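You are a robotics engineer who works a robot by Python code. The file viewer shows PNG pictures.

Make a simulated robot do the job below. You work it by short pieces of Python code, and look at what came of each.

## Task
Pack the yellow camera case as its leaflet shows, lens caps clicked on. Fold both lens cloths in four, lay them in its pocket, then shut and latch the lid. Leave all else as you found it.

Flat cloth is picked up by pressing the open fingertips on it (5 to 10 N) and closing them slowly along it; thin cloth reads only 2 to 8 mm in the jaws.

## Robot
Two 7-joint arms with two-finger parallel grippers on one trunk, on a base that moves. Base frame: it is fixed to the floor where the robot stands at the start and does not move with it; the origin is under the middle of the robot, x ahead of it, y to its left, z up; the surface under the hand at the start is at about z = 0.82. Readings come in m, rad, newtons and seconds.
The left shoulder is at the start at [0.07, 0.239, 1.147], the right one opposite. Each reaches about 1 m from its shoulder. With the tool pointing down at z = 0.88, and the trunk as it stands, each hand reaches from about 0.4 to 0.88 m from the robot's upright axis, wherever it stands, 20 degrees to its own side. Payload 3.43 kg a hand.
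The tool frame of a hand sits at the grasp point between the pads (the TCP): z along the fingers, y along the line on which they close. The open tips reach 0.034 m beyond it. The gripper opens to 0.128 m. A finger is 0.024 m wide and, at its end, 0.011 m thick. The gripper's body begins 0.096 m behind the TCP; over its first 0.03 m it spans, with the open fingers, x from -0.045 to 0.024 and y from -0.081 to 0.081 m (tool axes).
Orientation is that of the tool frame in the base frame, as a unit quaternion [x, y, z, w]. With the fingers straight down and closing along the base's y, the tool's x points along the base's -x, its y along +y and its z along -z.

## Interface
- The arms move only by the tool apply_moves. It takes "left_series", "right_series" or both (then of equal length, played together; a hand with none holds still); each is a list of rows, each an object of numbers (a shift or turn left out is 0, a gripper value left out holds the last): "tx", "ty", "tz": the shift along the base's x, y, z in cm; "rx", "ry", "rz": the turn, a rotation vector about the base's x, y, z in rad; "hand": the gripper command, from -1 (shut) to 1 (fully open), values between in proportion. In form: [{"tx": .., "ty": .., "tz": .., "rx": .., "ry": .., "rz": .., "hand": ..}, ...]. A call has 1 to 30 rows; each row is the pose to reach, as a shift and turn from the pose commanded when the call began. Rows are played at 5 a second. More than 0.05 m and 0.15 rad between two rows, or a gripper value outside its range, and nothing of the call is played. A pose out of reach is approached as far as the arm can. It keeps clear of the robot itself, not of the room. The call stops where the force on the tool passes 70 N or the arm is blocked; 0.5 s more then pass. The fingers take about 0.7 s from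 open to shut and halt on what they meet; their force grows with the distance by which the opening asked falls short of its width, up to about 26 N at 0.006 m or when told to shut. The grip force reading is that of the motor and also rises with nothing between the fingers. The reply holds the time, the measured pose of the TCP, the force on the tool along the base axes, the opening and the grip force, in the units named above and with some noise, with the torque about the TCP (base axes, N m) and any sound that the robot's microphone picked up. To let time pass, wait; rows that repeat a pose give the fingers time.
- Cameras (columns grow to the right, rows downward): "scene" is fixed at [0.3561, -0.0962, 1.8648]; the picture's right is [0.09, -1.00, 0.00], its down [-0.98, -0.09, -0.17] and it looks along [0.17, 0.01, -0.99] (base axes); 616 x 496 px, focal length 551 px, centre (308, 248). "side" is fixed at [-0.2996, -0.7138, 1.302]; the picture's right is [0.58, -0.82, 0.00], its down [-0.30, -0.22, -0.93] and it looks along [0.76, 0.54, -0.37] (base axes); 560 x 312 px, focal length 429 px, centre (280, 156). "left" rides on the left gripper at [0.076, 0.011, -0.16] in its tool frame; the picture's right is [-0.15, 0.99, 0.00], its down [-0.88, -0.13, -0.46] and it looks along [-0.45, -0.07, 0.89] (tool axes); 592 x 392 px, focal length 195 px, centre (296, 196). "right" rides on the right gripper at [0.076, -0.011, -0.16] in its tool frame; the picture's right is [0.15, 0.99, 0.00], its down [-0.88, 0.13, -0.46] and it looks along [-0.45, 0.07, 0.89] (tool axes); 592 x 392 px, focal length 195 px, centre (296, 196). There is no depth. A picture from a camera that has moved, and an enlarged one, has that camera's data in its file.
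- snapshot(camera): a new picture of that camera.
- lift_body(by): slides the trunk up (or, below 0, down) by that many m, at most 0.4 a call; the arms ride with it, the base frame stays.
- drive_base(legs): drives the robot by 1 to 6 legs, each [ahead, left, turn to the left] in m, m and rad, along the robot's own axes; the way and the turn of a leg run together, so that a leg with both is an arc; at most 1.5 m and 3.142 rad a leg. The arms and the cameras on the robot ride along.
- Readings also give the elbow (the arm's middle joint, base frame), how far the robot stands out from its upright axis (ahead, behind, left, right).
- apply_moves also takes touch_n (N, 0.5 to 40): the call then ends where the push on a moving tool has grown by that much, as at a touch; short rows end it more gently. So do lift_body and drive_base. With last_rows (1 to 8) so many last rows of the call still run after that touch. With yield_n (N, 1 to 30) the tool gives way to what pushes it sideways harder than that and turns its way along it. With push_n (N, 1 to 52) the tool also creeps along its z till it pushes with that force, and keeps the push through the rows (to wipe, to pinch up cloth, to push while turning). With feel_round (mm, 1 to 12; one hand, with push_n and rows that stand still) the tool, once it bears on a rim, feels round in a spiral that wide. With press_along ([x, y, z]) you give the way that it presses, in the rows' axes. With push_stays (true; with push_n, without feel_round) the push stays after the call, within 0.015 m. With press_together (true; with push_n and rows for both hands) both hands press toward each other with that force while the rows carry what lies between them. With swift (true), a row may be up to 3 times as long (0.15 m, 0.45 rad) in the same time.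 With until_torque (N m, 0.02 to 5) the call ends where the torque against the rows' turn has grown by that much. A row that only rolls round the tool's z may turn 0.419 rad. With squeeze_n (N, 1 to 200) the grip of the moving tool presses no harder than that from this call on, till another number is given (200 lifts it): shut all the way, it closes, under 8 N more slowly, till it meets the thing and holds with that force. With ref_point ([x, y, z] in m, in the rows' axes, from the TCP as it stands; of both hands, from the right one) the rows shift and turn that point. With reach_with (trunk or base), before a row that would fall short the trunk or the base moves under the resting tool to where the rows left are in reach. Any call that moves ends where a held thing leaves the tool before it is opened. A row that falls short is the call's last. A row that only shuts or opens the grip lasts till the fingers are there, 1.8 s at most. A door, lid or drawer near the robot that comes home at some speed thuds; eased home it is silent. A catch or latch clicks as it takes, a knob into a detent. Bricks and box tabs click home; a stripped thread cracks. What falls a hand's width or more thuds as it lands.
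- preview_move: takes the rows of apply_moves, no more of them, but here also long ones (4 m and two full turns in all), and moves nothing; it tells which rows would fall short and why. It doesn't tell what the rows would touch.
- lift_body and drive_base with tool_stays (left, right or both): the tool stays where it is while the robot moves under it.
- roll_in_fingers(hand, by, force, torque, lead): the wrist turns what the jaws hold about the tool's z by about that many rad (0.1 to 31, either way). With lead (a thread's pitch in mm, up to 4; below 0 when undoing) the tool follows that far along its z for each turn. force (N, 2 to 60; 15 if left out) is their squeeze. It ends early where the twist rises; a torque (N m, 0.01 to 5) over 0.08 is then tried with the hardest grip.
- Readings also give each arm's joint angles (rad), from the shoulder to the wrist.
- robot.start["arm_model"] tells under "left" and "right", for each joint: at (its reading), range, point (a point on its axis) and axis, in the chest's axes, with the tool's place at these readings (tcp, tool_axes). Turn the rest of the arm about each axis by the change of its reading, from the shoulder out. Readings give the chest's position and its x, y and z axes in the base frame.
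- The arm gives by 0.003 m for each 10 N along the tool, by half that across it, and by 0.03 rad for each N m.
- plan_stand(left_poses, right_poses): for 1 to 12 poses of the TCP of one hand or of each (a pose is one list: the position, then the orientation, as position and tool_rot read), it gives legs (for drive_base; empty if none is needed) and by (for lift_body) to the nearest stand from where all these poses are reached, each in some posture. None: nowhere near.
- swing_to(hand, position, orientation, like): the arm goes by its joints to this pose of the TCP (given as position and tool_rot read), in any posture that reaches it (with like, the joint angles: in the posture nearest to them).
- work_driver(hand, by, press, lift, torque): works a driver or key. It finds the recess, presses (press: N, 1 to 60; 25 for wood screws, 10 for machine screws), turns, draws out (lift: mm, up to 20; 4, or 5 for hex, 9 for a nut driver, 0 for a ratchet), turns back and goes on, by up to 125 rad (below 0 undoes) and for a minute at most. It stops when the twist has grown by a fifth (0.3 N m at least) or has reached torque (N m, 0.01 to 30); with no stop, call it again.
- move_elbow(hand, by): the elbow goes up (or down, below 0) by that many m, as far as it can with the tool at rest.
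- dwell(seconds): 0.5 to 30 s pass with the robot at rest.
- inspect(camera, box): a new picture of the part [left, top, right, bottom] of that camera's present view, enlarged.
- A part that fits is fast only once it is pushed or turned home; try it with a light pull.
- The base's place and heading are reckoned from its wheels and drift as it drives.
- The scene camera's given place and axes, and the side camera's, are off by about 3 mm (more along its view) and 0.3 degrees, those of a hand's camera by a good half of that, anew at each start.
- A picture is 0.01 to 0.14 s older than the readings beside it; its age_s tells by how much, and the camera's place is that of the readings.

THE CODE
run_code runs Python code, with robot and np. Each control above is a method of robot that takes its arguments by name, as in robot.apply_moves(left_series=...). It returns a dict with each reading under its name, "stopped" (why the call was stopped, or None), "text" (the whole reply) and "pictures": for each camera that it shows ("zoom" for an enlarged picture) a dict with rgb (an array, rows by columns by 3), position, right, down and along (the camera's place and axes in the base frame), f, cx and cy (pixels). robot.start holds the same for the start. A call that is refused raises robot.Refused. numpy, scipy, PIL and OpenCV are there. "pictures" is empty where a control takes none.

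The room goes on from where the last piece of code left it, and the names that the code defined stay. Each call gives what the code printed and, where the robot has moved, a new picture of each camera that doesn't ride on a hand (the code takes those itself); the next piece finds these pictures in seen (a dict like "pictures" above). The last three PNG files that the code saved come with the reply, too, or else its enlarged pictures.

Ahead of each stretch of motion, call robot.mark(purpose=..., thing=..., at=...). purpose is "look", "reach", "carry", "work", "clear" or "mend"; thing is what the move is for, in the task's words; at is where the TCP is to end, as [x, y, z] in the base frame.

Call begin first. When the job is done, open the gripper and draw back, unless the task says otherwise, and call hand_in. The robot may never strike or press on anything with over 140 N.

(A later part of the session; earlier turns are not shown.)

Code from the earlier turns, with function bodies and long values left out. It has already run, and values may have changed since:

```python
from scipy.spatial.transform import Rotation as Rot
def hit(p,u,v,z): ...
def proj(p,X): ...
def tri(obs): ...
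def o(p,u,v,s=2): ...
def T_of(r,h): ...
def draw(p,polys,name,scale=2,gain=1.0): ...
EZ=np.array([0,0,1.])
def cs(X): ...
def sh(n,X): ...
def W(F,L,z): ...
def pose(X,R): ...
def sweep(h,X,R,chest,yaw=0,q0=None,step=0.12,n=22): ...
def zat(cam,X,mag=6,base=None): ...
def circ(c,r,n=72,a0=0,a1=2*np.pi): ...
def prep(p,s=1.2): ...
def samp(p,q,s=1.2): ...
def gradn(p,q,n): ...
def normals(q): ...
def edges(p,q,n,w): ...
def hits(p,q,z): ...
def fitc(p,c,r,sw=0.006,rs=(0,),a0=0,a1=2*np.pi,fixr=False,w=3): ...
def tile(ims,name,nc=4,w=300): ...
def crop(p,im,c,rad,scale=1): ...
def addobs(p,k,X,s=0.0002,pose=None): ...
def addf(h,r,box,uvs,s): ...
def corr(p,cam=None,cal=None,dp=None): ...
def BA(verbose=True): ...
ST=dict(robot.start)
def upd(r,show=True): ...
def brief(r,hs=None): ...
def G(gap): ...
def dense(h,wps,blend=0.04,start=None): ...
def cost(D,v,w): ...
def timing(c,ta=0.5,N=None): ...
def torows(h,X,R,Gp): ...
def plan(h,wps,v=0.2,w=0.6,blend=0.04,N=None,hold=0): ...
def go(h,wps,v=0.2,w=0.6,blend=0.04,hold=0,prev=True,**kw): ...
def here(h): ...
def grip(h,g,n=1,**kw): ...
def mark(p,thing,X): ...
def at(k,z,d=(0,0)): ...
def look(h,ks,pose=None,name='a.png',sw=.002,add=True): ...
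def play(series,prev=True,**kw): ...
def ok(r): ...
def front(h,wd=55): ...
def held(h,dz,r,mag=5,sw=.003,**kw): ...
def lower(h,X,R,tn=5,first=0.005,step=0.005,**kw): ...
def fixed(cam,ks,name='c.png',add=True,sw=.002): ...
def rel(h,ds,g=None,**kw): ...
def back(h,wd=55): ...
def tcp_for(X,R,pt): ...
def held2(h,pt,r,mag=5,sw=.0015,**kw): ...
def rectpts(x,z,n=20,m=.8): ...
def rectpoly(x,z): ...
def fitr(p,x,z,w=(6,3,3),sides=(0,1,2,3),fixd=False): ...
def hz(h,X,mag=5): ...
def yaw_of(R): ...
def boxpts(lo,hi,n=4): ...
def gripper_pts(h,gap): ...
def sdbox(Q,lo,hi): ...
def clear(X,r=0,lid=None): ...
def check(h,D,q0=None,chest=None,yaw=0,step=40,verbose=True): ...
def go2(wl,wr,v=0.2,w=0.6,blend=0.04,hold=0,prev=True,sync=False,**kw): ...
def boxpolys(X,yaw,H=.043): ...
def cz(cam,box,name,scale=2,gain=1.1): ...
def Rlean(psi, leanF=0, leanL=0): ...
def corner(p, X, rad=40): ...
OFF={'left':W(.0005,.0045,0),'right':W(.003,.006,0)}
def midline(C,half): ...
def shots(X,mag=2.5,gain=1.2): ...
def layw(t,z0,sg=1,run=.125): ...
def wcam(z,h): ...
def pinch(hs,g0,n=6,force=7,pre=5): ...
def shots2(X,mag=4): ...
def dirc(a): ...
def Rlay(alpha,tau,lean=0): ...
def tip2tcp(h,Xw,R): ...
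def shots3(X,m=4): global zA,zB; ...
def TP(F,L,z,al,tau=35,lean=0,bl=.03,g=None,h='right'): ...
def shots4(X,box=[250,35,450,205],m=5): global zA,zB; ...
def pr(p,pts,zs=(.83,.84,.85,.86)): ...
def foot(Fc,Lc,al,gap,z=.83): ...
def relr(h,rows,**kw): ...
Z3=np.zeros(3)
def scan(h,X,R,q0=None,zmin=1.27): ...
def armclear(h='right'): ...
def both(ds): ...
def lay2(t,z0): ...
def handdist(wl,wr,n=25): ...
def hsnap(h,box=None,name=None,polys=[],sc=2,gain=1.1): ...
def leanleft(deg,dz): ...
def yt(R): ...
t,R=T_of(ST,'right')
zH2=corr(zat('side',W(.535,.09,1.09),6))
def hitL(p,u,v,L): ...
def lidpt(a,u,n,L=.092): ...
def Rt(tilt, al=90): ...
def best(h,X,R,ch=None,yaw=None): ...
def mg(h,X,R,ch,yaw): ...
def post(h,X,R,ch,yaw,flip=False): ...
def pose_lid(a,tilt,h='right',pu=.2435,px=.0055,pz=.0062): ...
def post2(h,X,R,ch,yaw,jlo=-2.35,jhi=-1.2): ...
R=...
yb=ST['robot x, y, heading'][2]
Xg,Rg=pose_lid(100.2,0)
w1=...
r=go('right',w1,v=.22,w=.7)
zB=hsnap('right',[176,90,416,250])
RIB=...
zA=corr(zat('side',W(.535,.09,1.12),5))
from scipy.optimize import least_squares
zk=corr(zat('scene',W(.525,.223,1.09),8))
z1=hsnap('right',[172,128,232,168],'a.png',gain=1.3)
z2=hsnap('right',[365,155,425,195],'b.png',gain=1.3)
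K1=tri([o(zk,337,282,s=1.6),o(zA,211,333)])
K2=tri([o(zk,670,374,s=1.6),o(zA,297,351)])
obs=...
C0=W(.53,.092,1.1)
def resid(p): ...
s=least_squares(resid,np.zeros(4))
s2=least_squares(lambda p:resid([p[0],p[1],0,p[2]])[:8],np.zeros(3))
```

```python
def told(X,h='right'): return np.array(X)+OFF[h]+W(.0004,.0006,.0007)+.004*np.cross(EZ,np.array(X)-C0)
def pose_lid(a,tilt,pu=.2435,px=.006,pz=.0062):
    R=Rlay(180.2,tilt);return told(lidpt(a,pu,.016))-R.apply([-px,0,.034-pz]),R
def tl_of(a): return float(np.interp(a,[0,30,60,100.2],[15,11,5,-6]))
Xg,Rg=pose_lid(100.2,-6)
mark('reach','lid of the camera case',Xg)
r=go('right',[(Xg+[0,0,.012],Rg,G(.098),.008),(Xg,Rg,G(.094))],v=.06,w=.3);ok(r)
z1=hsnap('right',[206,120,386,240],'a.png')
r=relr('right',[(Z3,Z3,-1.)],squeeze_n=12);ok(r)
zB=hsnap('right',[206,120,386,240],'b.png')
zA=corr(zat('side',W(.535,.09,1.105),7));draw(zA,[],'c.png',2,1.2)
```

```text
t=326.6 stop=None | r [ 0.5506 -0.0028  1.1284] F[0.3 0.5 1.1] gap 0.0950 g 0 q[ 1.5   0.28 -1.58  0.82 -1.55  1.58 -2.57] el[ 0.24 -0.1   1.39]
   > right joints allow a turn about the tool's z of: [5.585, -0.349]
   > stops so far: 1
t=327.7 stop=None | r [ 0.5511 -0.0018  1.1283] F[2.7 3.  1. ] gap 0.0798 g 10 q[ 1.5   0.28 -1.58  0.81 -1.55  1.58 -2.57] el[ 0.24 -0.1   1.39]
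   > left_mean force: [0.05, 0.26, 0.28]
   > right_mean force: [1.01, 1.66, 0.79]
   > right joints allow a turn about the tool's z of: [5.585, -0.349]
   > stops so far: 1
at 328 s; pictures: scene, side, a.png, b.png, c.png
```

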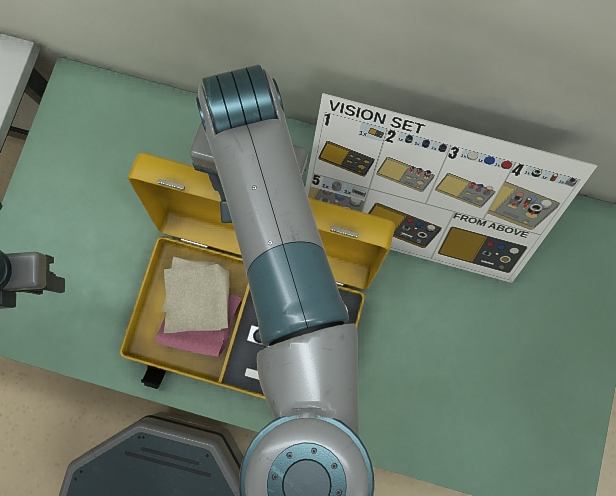

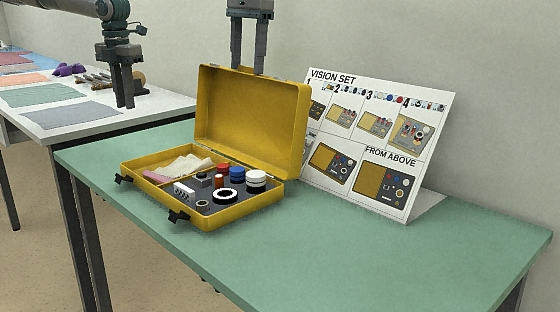

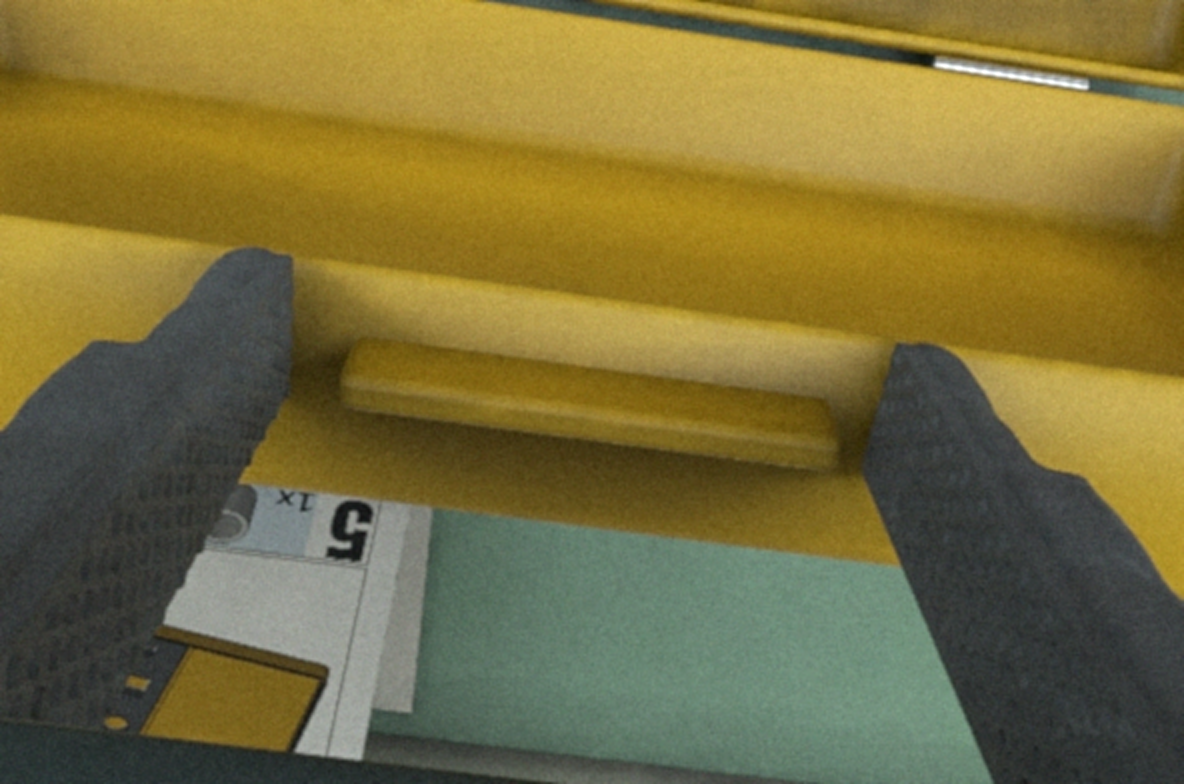

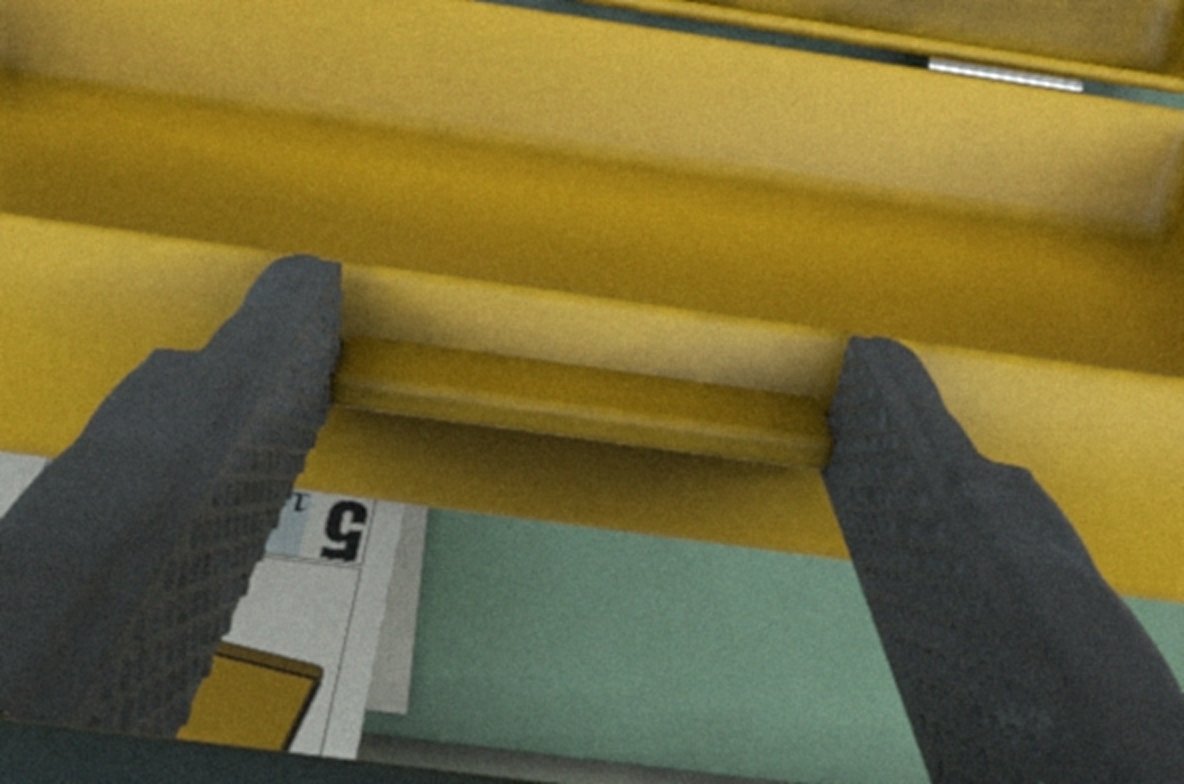

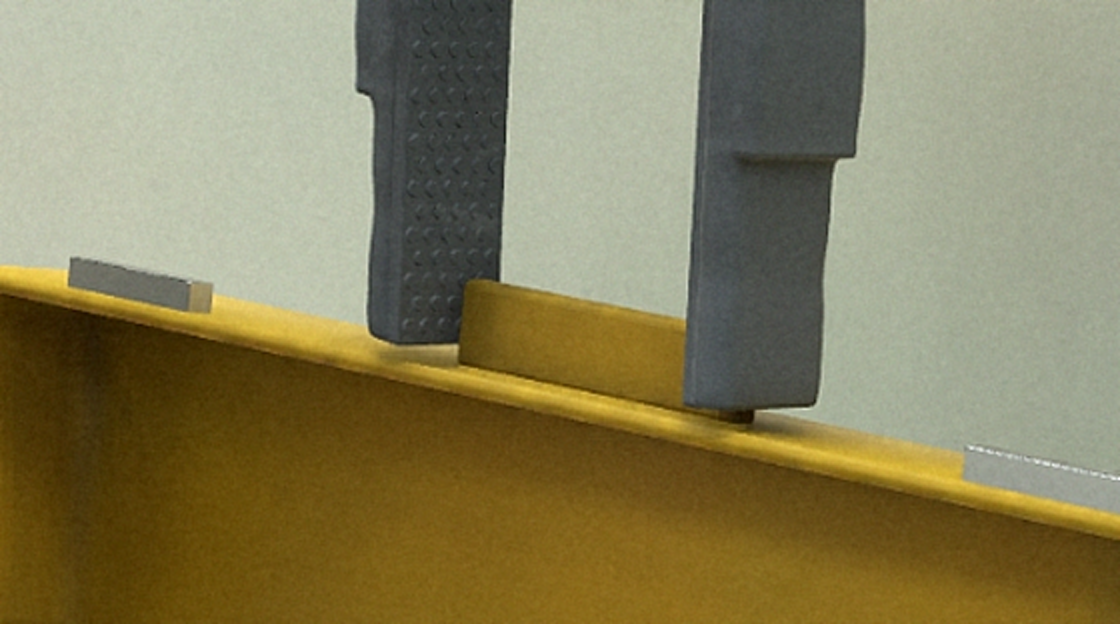

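```python
DL=W(0,.0013,0)
def arcw(a0,a1,n): return [(pose_lid(a,tl_of(a))[0]+DL,pose_lid(a,tl_of(a))[1],-1.,.004) for a in np.linspace(a0,a1,n+1)[1:]]
go('right',arcw(100.2,0,25),v=.11,prev='only')
mark('work','lid of the camera case',pose_lid(0,15)[0])
r=go('right',arcw(100.2,55,12),v=.1);ok(r)
zB=hsnap('right',[206,120,386,240],'b.png')
zA=corr(zat('side',lidpt(55,.2435,.016),6));draw(zA,[],'c.png',2,1.2)
```

```text
23 rows: every row is in reach
t=330.8 stop=None | r [0.3629 0.0323 1.0983] F[ 2.7  2.9 -2.8] gap 0.0800 g 10 q[ 1.46  0.68 -1.66  1.93 -1.82  1.42 -1.84] el[ 0.15 -0.25  1.38]
   > right joints allow a turn about the tool's z of: [5.061, -1.047]
   > stops so far: 1
at 331 s; pictures: scene, side, b.png, c.png
```

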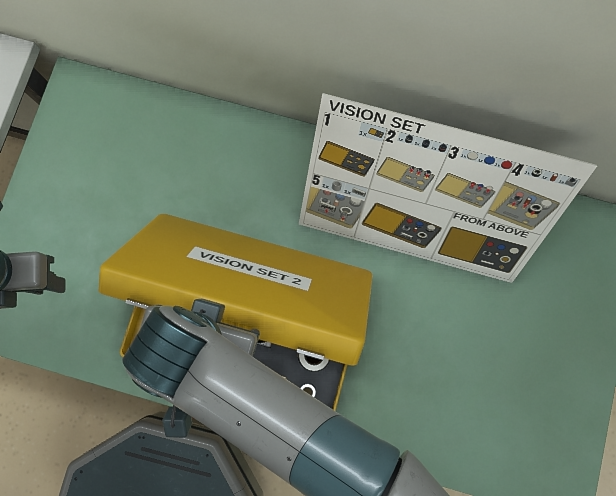

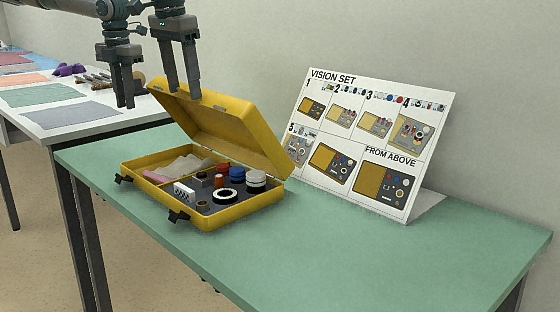

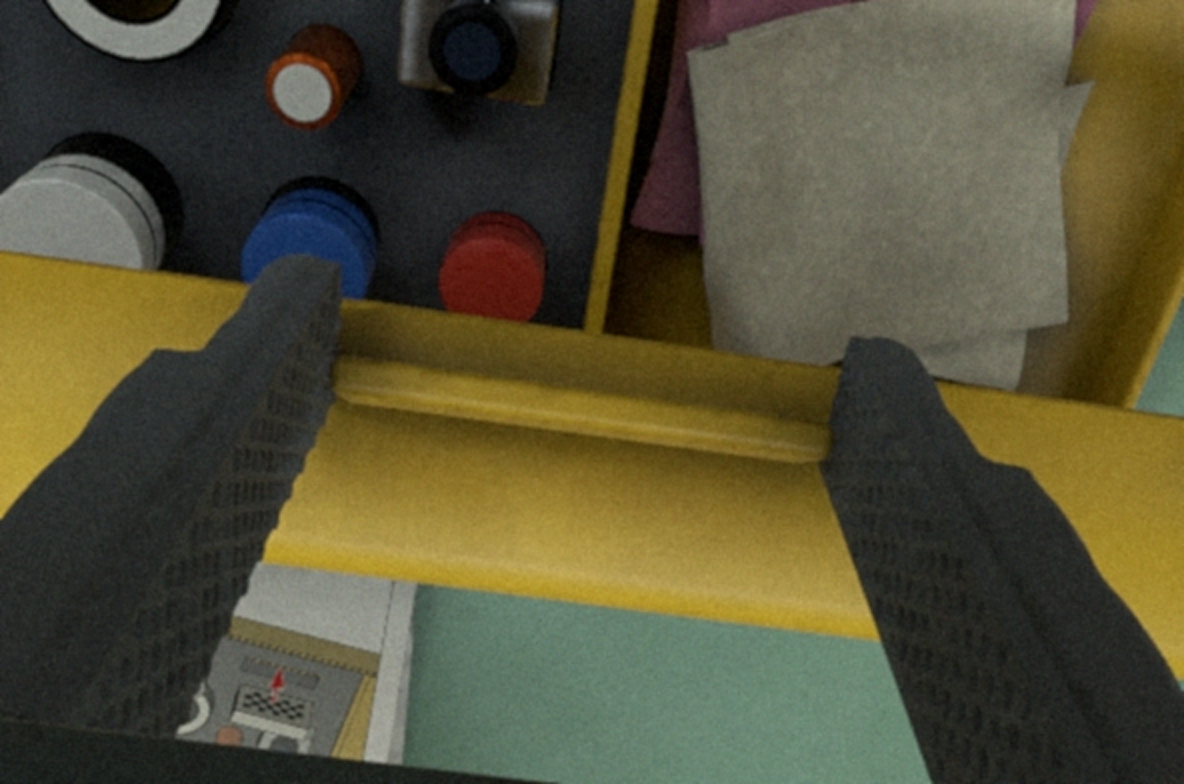

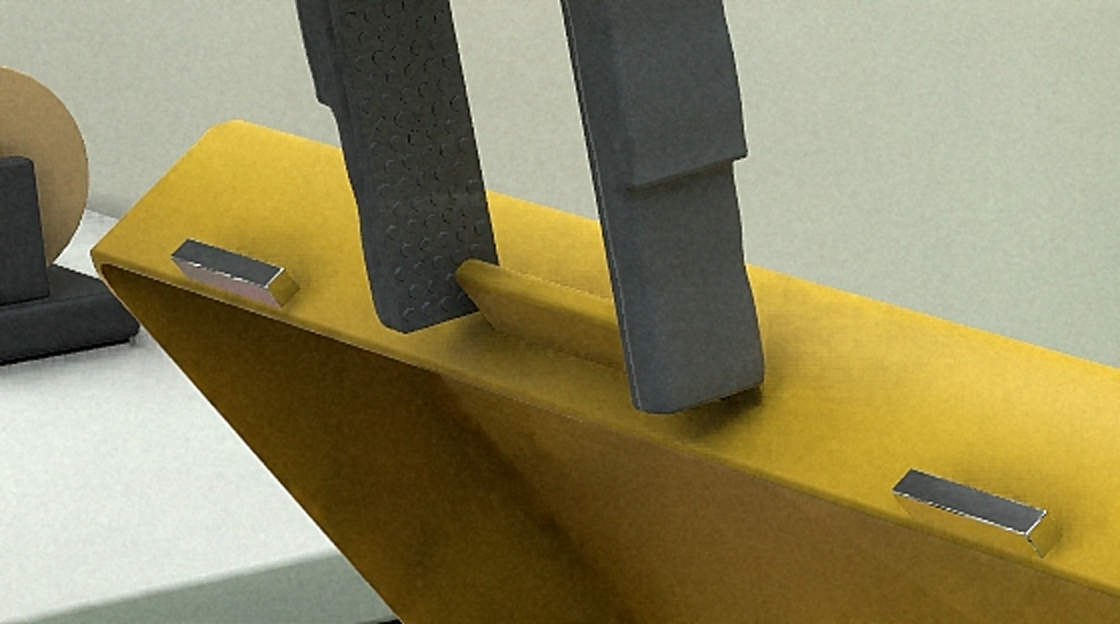

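```python
DL=W(0,.0021,0)
def arcw(a0,a1,n,pu=.243): return [(pose_lid(a,tl_of(a),pu)[0]+DL,pose_lid(a,tl_of(a),pu)[1],-1.,.004) for a in np.linspace(a0,a1,n+1)[1:]]
r=go('right',arcw(55,4,13),v=.09);ok(r)
zB=hsnap('right',[206,120,386,240],'b.png')
zA=corr(zat('side',lidpt(4,.2435,.016),4.5));draw(zA,[],'c.png',2,1.2)
```

```text
t=334.3 stop=None | r [0.2467 0.0536 0.9221] F[ 4.1 -2.3 -1.2] gap 0.0800 g 10 q[ 1.1   0.7  -1.84  2.13 -2.47  1.33 -1.48] el[ 0.11 -0.25  1.26]
   > right joints allow a turn about the tool's z of: [5.411, -2.094]
   > stops so far: 1
at 334 s; pictures: scene, side, b.png, c.png
```

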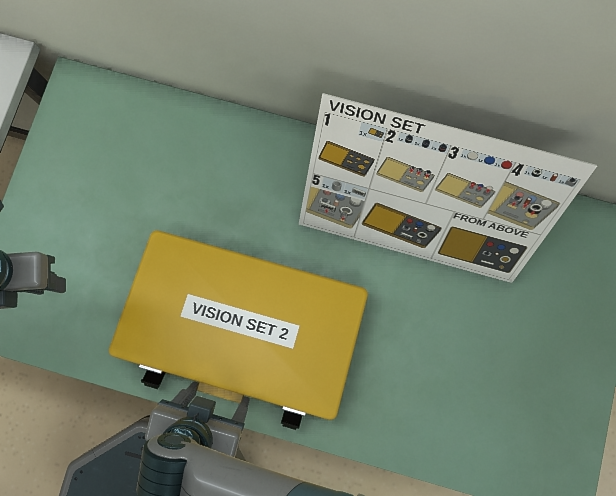

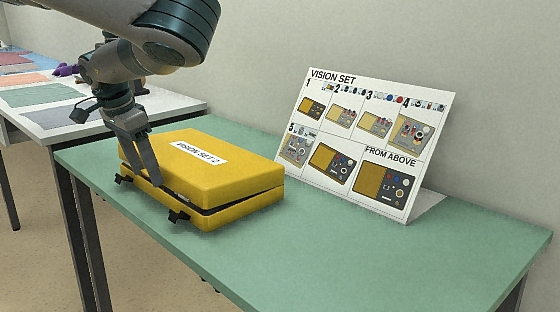

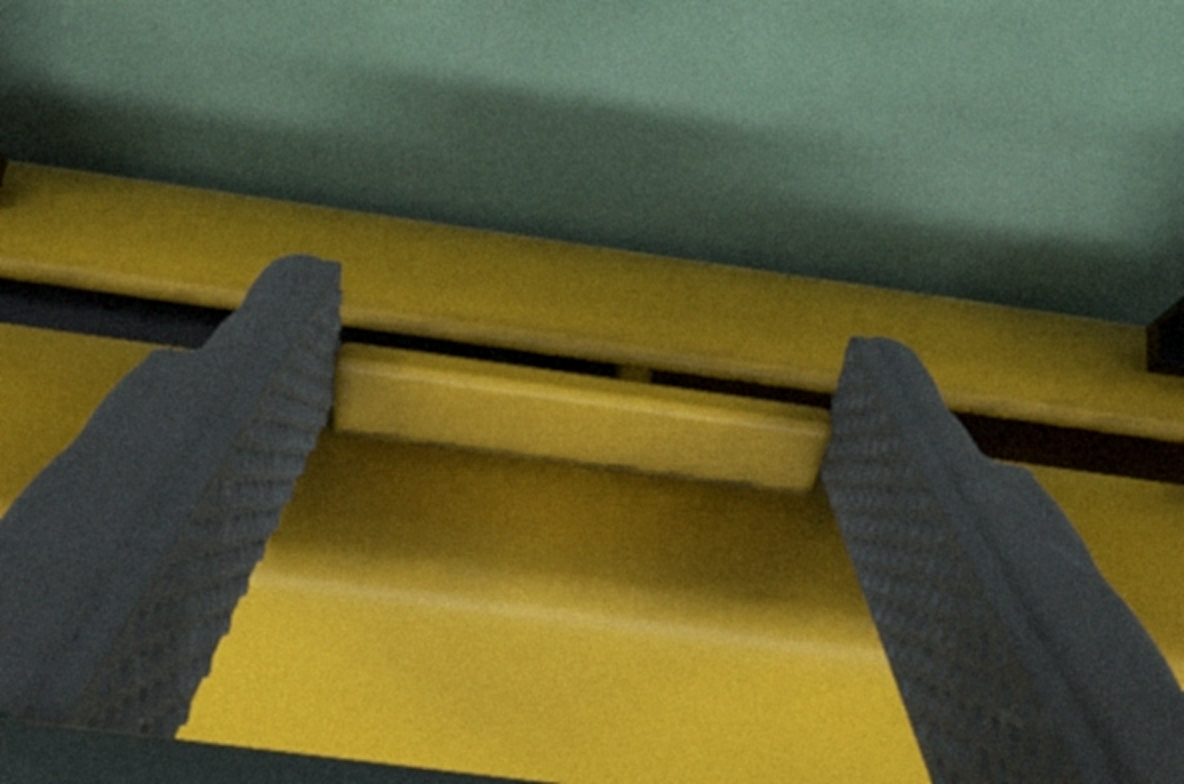

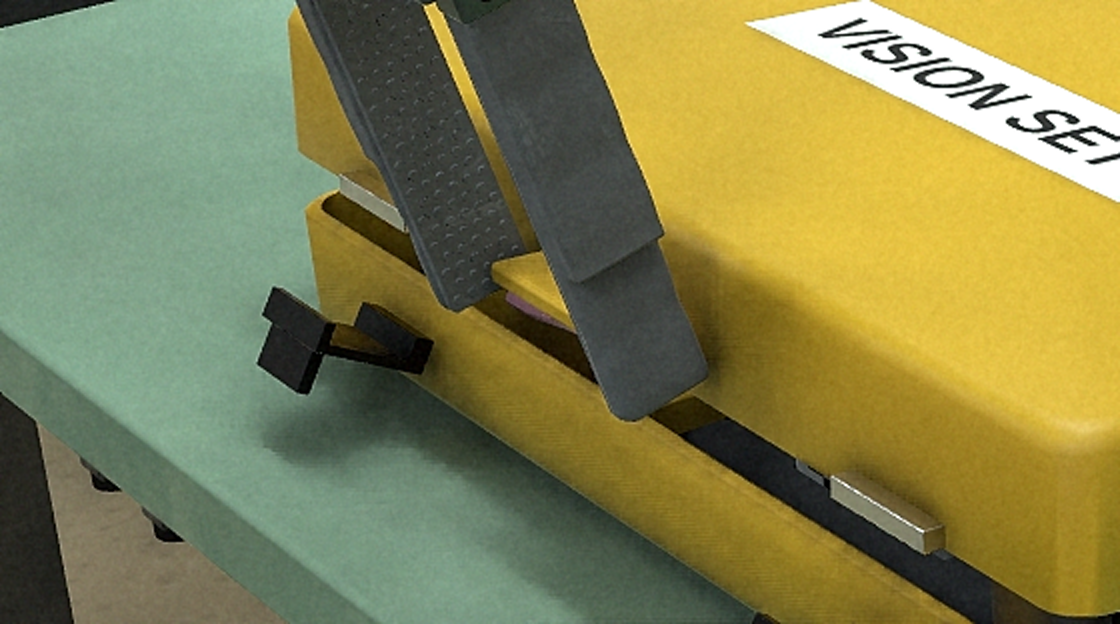

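```python
DL=W(.0006,.0017,0)
ws=arcw(4,-.8,7)
r=play({'right':torows('right',[w[0] for w in ws],[w[1] for w in ws],[-1.]*len(ws))},touch_n=5);ok(r)
t,R=T_of(ST,'right');sh('pivot',t+R.apply([-.006,0,.034-.0062])-(told(lidpt(0,.243,.016))-lidpt(0,.243,.016)))
zB=hsnap('right',[146,100,446,250],'b.png')
zA=corr(zat('side',W(.26,.06,.87),3.5));draw(zA,[],'c.png',2,1.2)
```

```text
t=336.4 stop=stopped in row 7 (right hand): the force on the tool changed by as much as was asked; the commanded pose now lies on the row's line, as far along as the tool got | r [0.2447 0.0542 0.9048] F[ 0.7 -3.6 -0.4] gap 0.0798 g 10 q[ 1.07  0.68 -1.86  2.1  -2.52  1.31 -1.46] el[ 0.11 -0.24  1.25]
   > right joints allow a turn about the tool's z of: [5.236, -2.094]
   > stops so far: 1
   > stopped in row 7 (right hand): the force on the tool changed by as much as was asked; the commanded pose now lies on the row's line, as far along as the tool got
Traceback (most recent call last):
  File "code141", line 3, in <module>
    r=play({'right':torows('right',[w[0] for w in ws],[w[1] for w in ws],[-1.]*len(ws))},touch_n=5);ok(r)
                                                                                                    ~~^^^
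  File "code23", line 12, in ok
    if r.get('stopped'): raise RuntimeError('stopped: %s'%r['stopped'])
                         ^^^^^^^^^^^^^^^^^^^^^^^^^^^^^^^^^^^^^^^^^^^^^^
RuntimeError: stopped: stopped in row 7 (right hand): the force on the tool changed by as much as was asked; the commanded pose now lies on the row's line, as far along as the tool got
at 336 s; pictures: scene, side
```

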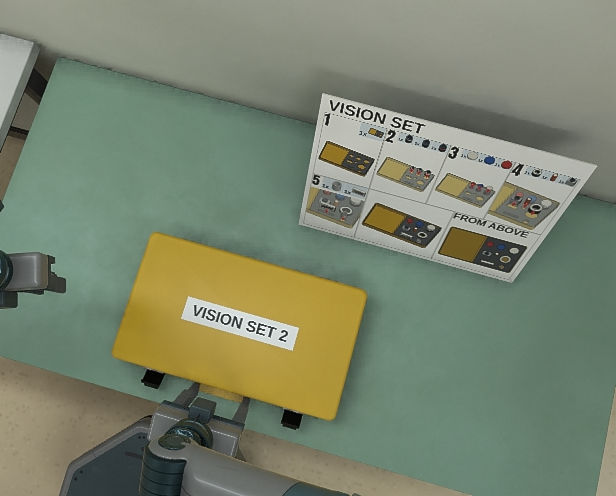

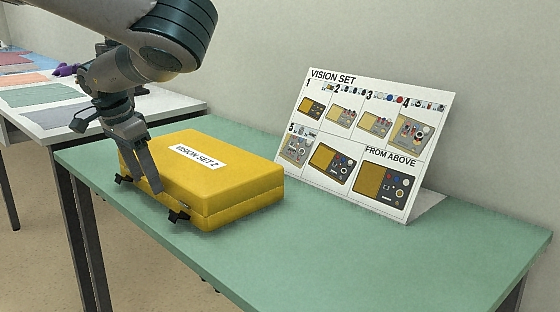

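```python
zA=corr(zat('side',W(.245,-.04,.86),10));draw(zA,[],'c.png',2,1.6)
zs=corr(zat('scene',W(.34,.092,.9),2.4));draw(zs,[],'a.png',1.6,1.1)
zB=hsnap('right',[126,90,466,250],'b.png',gain=1.5)
zT=corr(zat('side',W(.36,.092,.91),4))
t,R=T_of(ST,'right');print(np.round(cs(t+R.apply([-.006,0,.034-.0062])-OFF['right']),4))
tl,Rl=T_of(ST,'left');print(np.round(cs(tl+Rl.apply([0,0,.034])),3),yaw_of(Rl)+190.5,ST['left_joint angles'])
```

```text
[0.2408 0.0918 0.8796]
[0.341 0.4   0.974] 20.017356880560385 [1.251, 0.525, -1.593, 1.712, 1.271, -1.429, -1.618]
at 336 s; pictures: c.png, a.png, b.png
```

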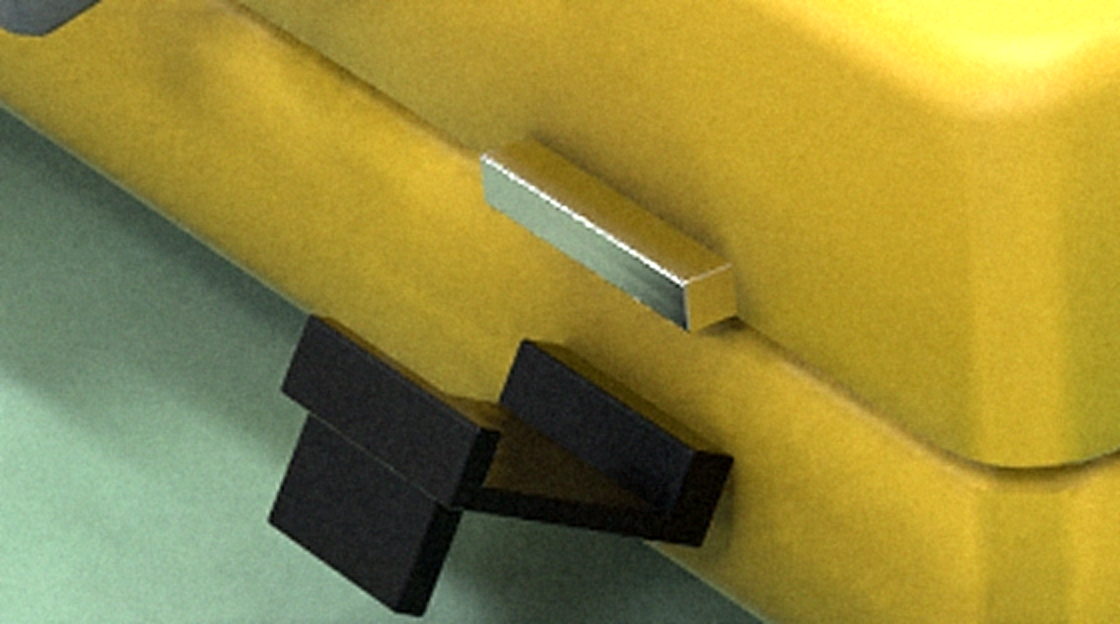

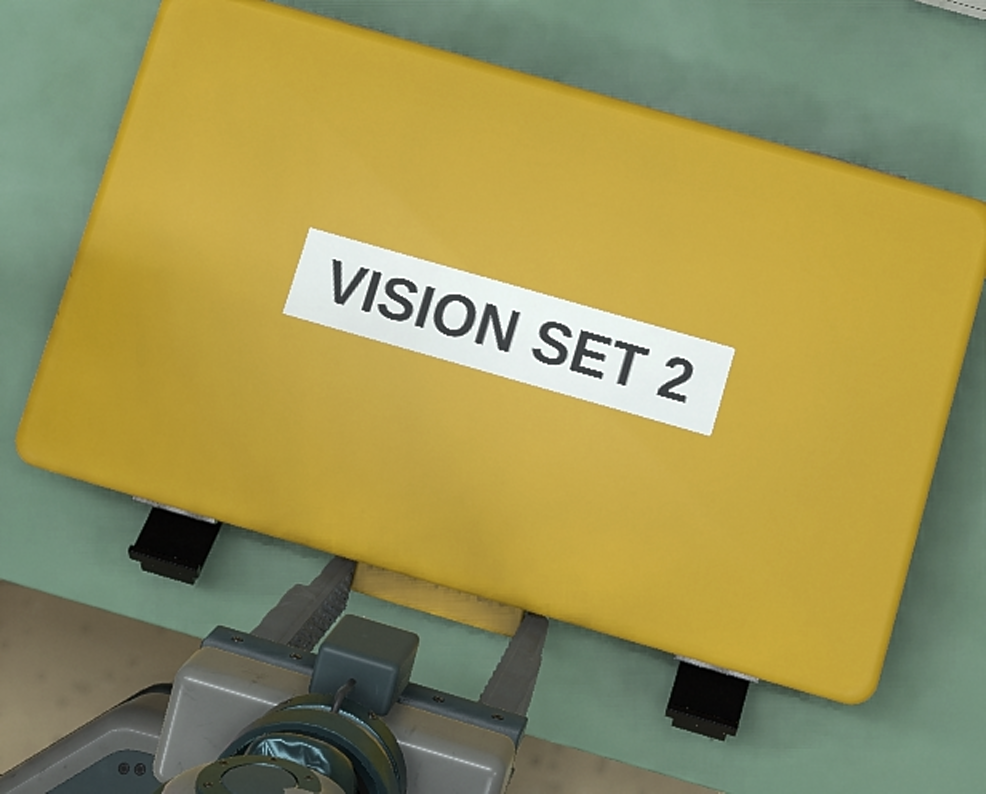

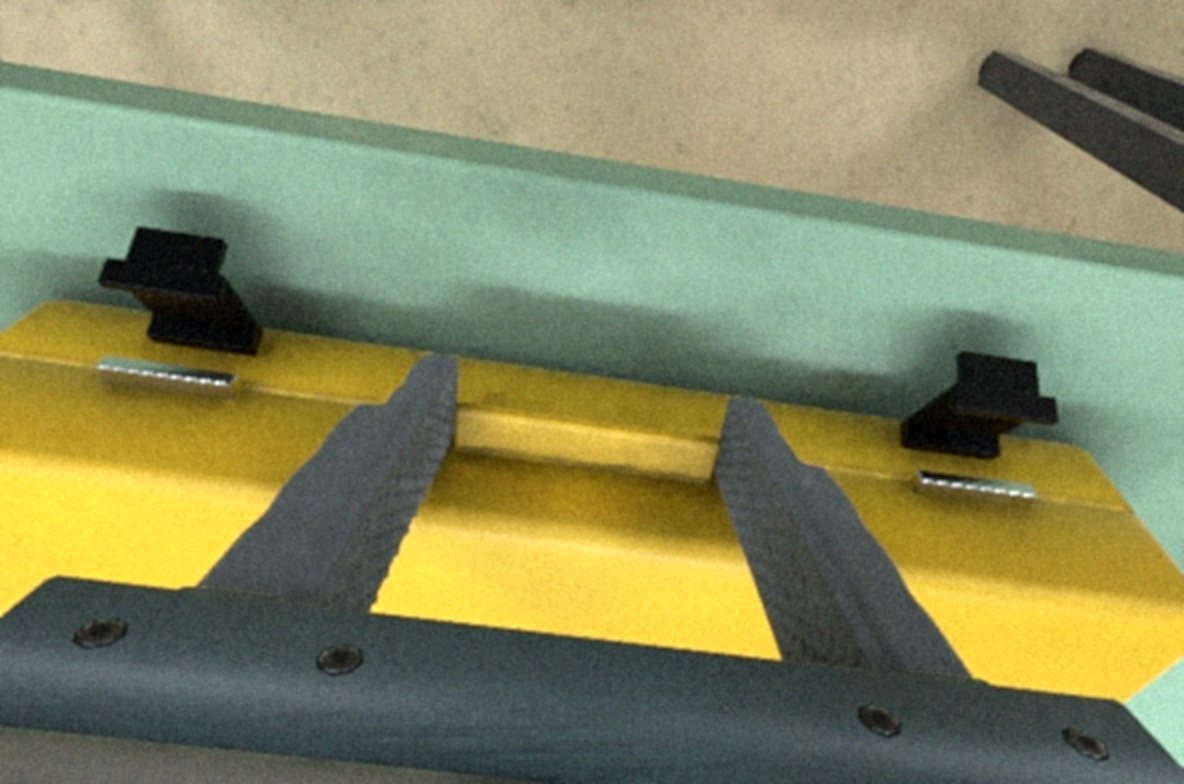

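```python
pr(zB,{'R tab a':(137,228),'R tab b':(226,238),'L tab a':(960,352),'L tab b':(1035,362)},(.8415,))
lab=hit(zs,283/1.6,313/1.6,.9105);print(cs(lab),np.array(proj(zT,lab))*2);draw(zT,[np.array([hit(zs,u/1.6,v/1.6,.9105) for u,v in((283,313),(309,228),(735,348),(711,435),(283,313))])],'a.png',2,1.0)
t,R=T_of(ST,'right');R15=Rlay(180.2,15)
wr=[(t,R,G(.096),0),(t+W(-.03,0,.004),R,G(.096),.015),(tip2tcp('right',W(.19,.18,.878),R15),R15,G(.06),.03),(tip2tcp('right',W(.19,.2232,.856),R15),R15,G(.046))]
RL=Rlean(20-190.5,-5,12)
wl=[(tl,Rl,G(.026),0),(tip2tcp('left',W(.345,.36,.975),Rl),Rl,G(.026),.03),(tip2tcp('left',W(.35,.17,.96),RL),RL,G(.02),.04),(tip2tcp('left',W(.35,.13,.93),RL),RL,G(.014))]
print(handdist(wl,wr));LIDA=0.
check('right',dense('right',wr),yaw=yb);check('left',dense('left',wl),yaw=yb)
mark('reach','left latch of the lid',wr[-1][0])
r=go2(wl,wr,v=.16,w=.6,sync=True);ok(r)
zB=hsnap('right',[236,130,356,210],'b.png',gain=1.6)
zA=corr(zat('side',W(.225,.2237,.855),9));draw(zA,[],'c.png',2,1.6)
```

```text
R tab a [[0.214, -0.051]]
R tab b [[0.213, -0.025]]
L tab a [[0.213, 0.209]]
L tab b [[0.213, 0.234]]
[0.3466 0.1926 0.9105] [368.689 238.374]
(0.095, 0.75)
right {'hand-lid': (-0.006, 1.0), 'hand-case': (0.014, 0.0)} q end [ 0.98  0.37 -1.84  2.02 -2.54  1.48 -1.29] elbow [ 0.16 -0.13  1.19] margin [1.9  0.77 0.69 0.35 0.31 0.52 1.54]
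left {'hand-lid': (0.014, 4.0)} q end [ 1.13  0.06 -1.58  1.37  1.12 -1.23 -1.49] elbow [0.3  0.46 1.24] margin [1.72 0.46 0.97 0.82 1.59 0.57 1.37]
t=341.6 stop=None | r [0.2228 0.1949 0.8891] F[-0.7  1.1  0.2] gap 0.0449 g 0 q[ 0.98  0.36 -1.84  2.02 -2.53  1.49 -1.29] el[ 0.16 -0.12  1.19]
   > left joints allow a turn about the tool's z of: [1.571, -4.712]
   > right joints allow a turn about the tool's z of: [4.887, -2.269]
   > stops so far: 1
at 342 s; pictures: scene, side, a.png, b.png, c.png
```

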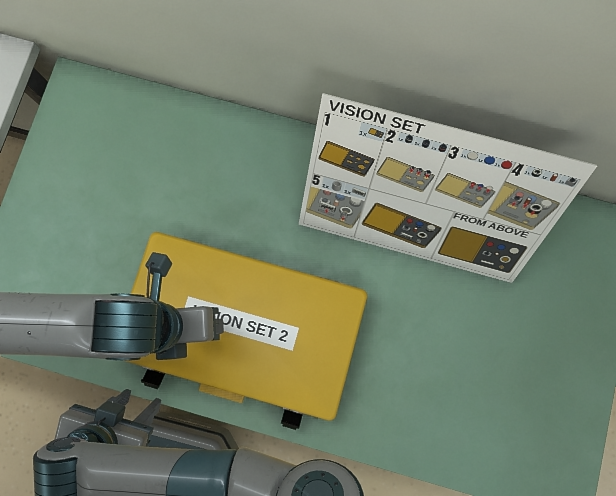

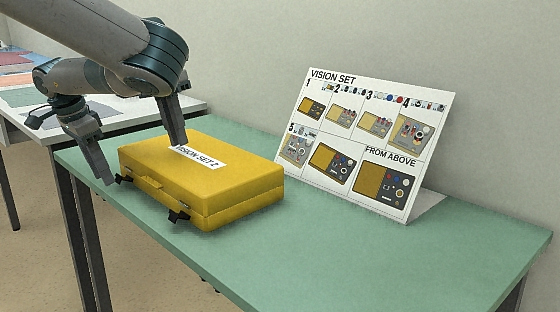

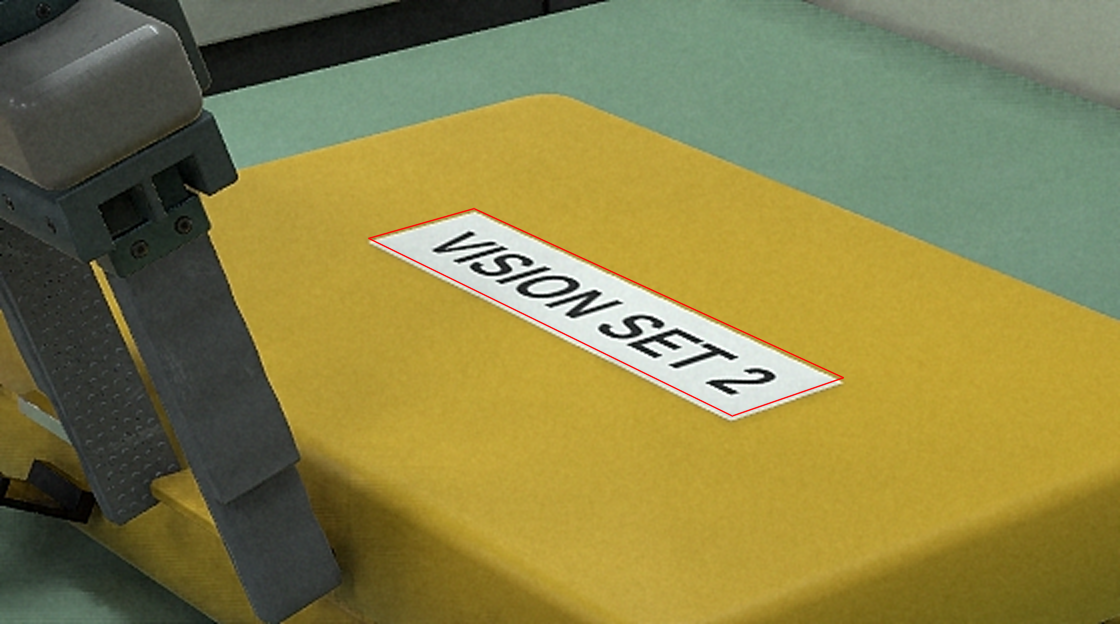

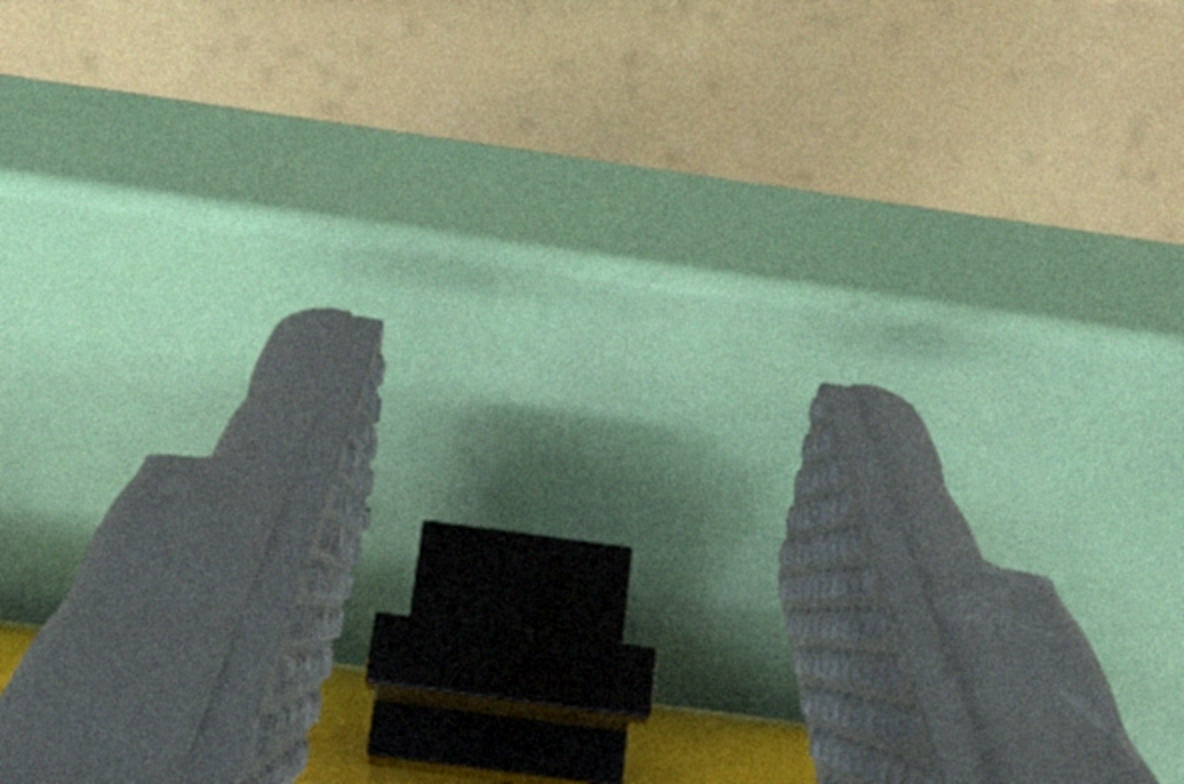

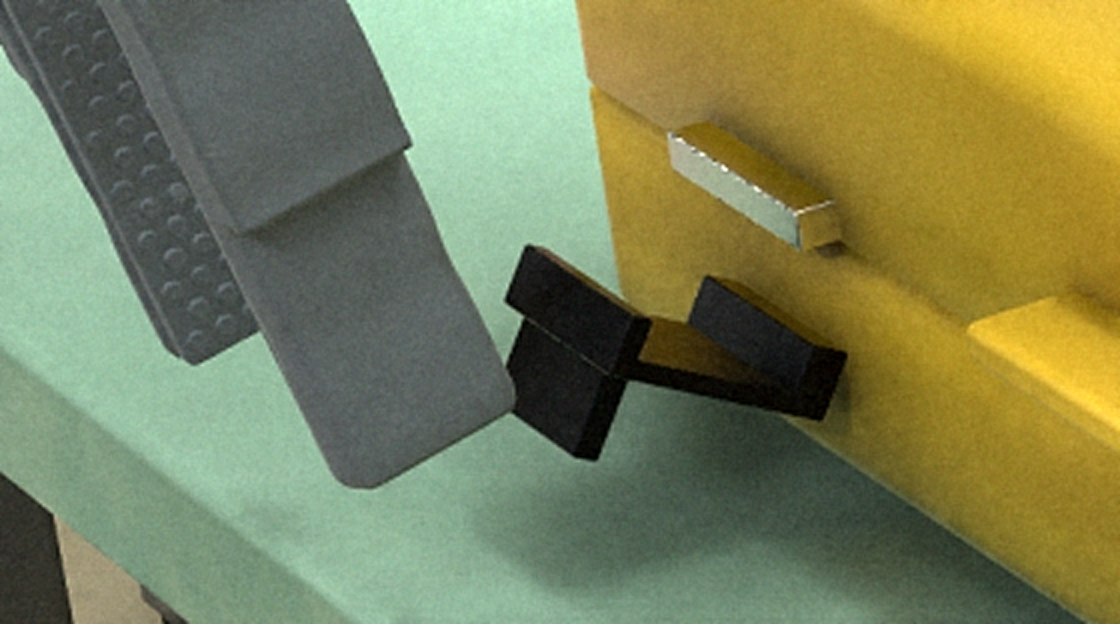

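```python
def m2(p,a,b,z):
    A,B=cs(hit(p,a[0]/2,a[1]/2,z)),cs(hit(p,b[0]/2,b[1]/2,z));return np.round((A+B)/2,4),round(float(abs(A[1]-B[1])),4)
print(m2(zB,(423,521),(632,548),.8415),m2(zB,(376,614),(656,649),.8532),m2(zB,(366,682),(651,714),.860))
for nm,a,b in(('tab',(423,521),(575,457)),('plate',(376,614),(608,374)),('hook',(366,682),(632,319))):
    t_=tri([o(zB,*a),o(zA,*b)]);print(nm,np.round(cs(t_[0]),4),t_[1])
```

```text
(array([0.2122, 0.2216, 0.8415]), 0.0256) (array([0.2178, 0.2216, 0.8532]), 0.0336) (array([0.2223, 0.2217, 0.86  ]), 0.0338)
tab [0.2118 0.2088 0.8422] [0.0, 0.0]
plate [0.2166 0.2049 0.8546] [0.1, 0.1]
hook [0.2211 0.2049 0.8615] [0.2, 0.2]
at 342 s; pictures: none, as the robot has not moved
```

```python
def latchpose(L,dF=0): return tip2tcp('right',W(.2089+dF,L,.8350),R15)
X0=latchpose(.2216)
wr=[(X0+W(-.008,0,.003),R15,G(.044),.006),(X0,R15,G(.042))]
Xl=tip2tcp('left',W(.35,.13,.9165),RL);wl=[(Xl+[0,0,.004],RL,G(.014),0),(Xl,RL,G(.014))]
r=go2(wl,wr,v=.06,sync=True)
mark('work','lid of the camera case',Xl-[0,0,.004])
r=rel('left',[Z3]*5,push_n=12,push_stays=True);print(ST['left_position'],ST['left_ft_force'])
mark('work','left latch of the lid',X0+W(.0166,0,.0287))
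r=relr('right',[(Z3,Z3,-1.)],squeeze_n=8);ok(r);print(ST['left_ft_force'])
zB=hsnap('right',[236,130,356,210],'b.png',gain=1.6)
zA=corr(zat('side',W(.225,.2237,.855),9));draw(zA,[],'c.png',2,1.6)
```

```text
t=343.2 stop=None | r [0.2415 0.1859 0.8679] F[-0.4 -0.2  0.4] gap 0.0419 g 0 q[ 0.98  0.37 -1.85  1.94 -2.55  1.41 -1.34] el[ 0.16 -0.13  1.19]
   > left joints allow a turn about the tool's z of: [1.571, -4.712]
   > right joints allow a turn about the tool's z of: [4.887, -2.269]
   > stops so far: 1
t=344.4 stop=None | r [0.2413 0.1866 0.8679] F[ 0.3 -0.4  0.5] gap 0.0419 g 0 q[ 0.97  0.37 -1.85  1.94 -2.55  1.41 -1.34] el[ 0.16 -0.13  1.19]
   > left_mean force: [-0.1, 1.96, 5.85]
   > left_still pressing with: 12
   > right_mean force: [-0.08, -0.28, 0.41]
   > left joints allow a turn about the tool's z of: [1.571, -4.538]
   > stops so far: 1
[0.3675, 0.075, 0.9442] [-0.6, 3.4, 11.7]
t=346.1 stop=None | r [0.2412 0.1866 0.8678] F[ 2.2 -0.4  0.1] gap 0.0260 g 8 q[ 0.97  0.37 -1.85  1.94 -2.55  1.41 -1.34] el[ 0.16 -0.13  1.19]
   > left_mean force: [-0.81, 3.52, 11.45]
   > left_still pressing with: 12
   > right_mean force: [0.71, -0.47, 0.35]
   > right joints allow a turn about the tool's z of: [4.887, -2.269]
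   > stops so far: 1
[-1.1, 3.4, 11.4]
at 346 s; pictures: scene, side, b.png, c.png
```

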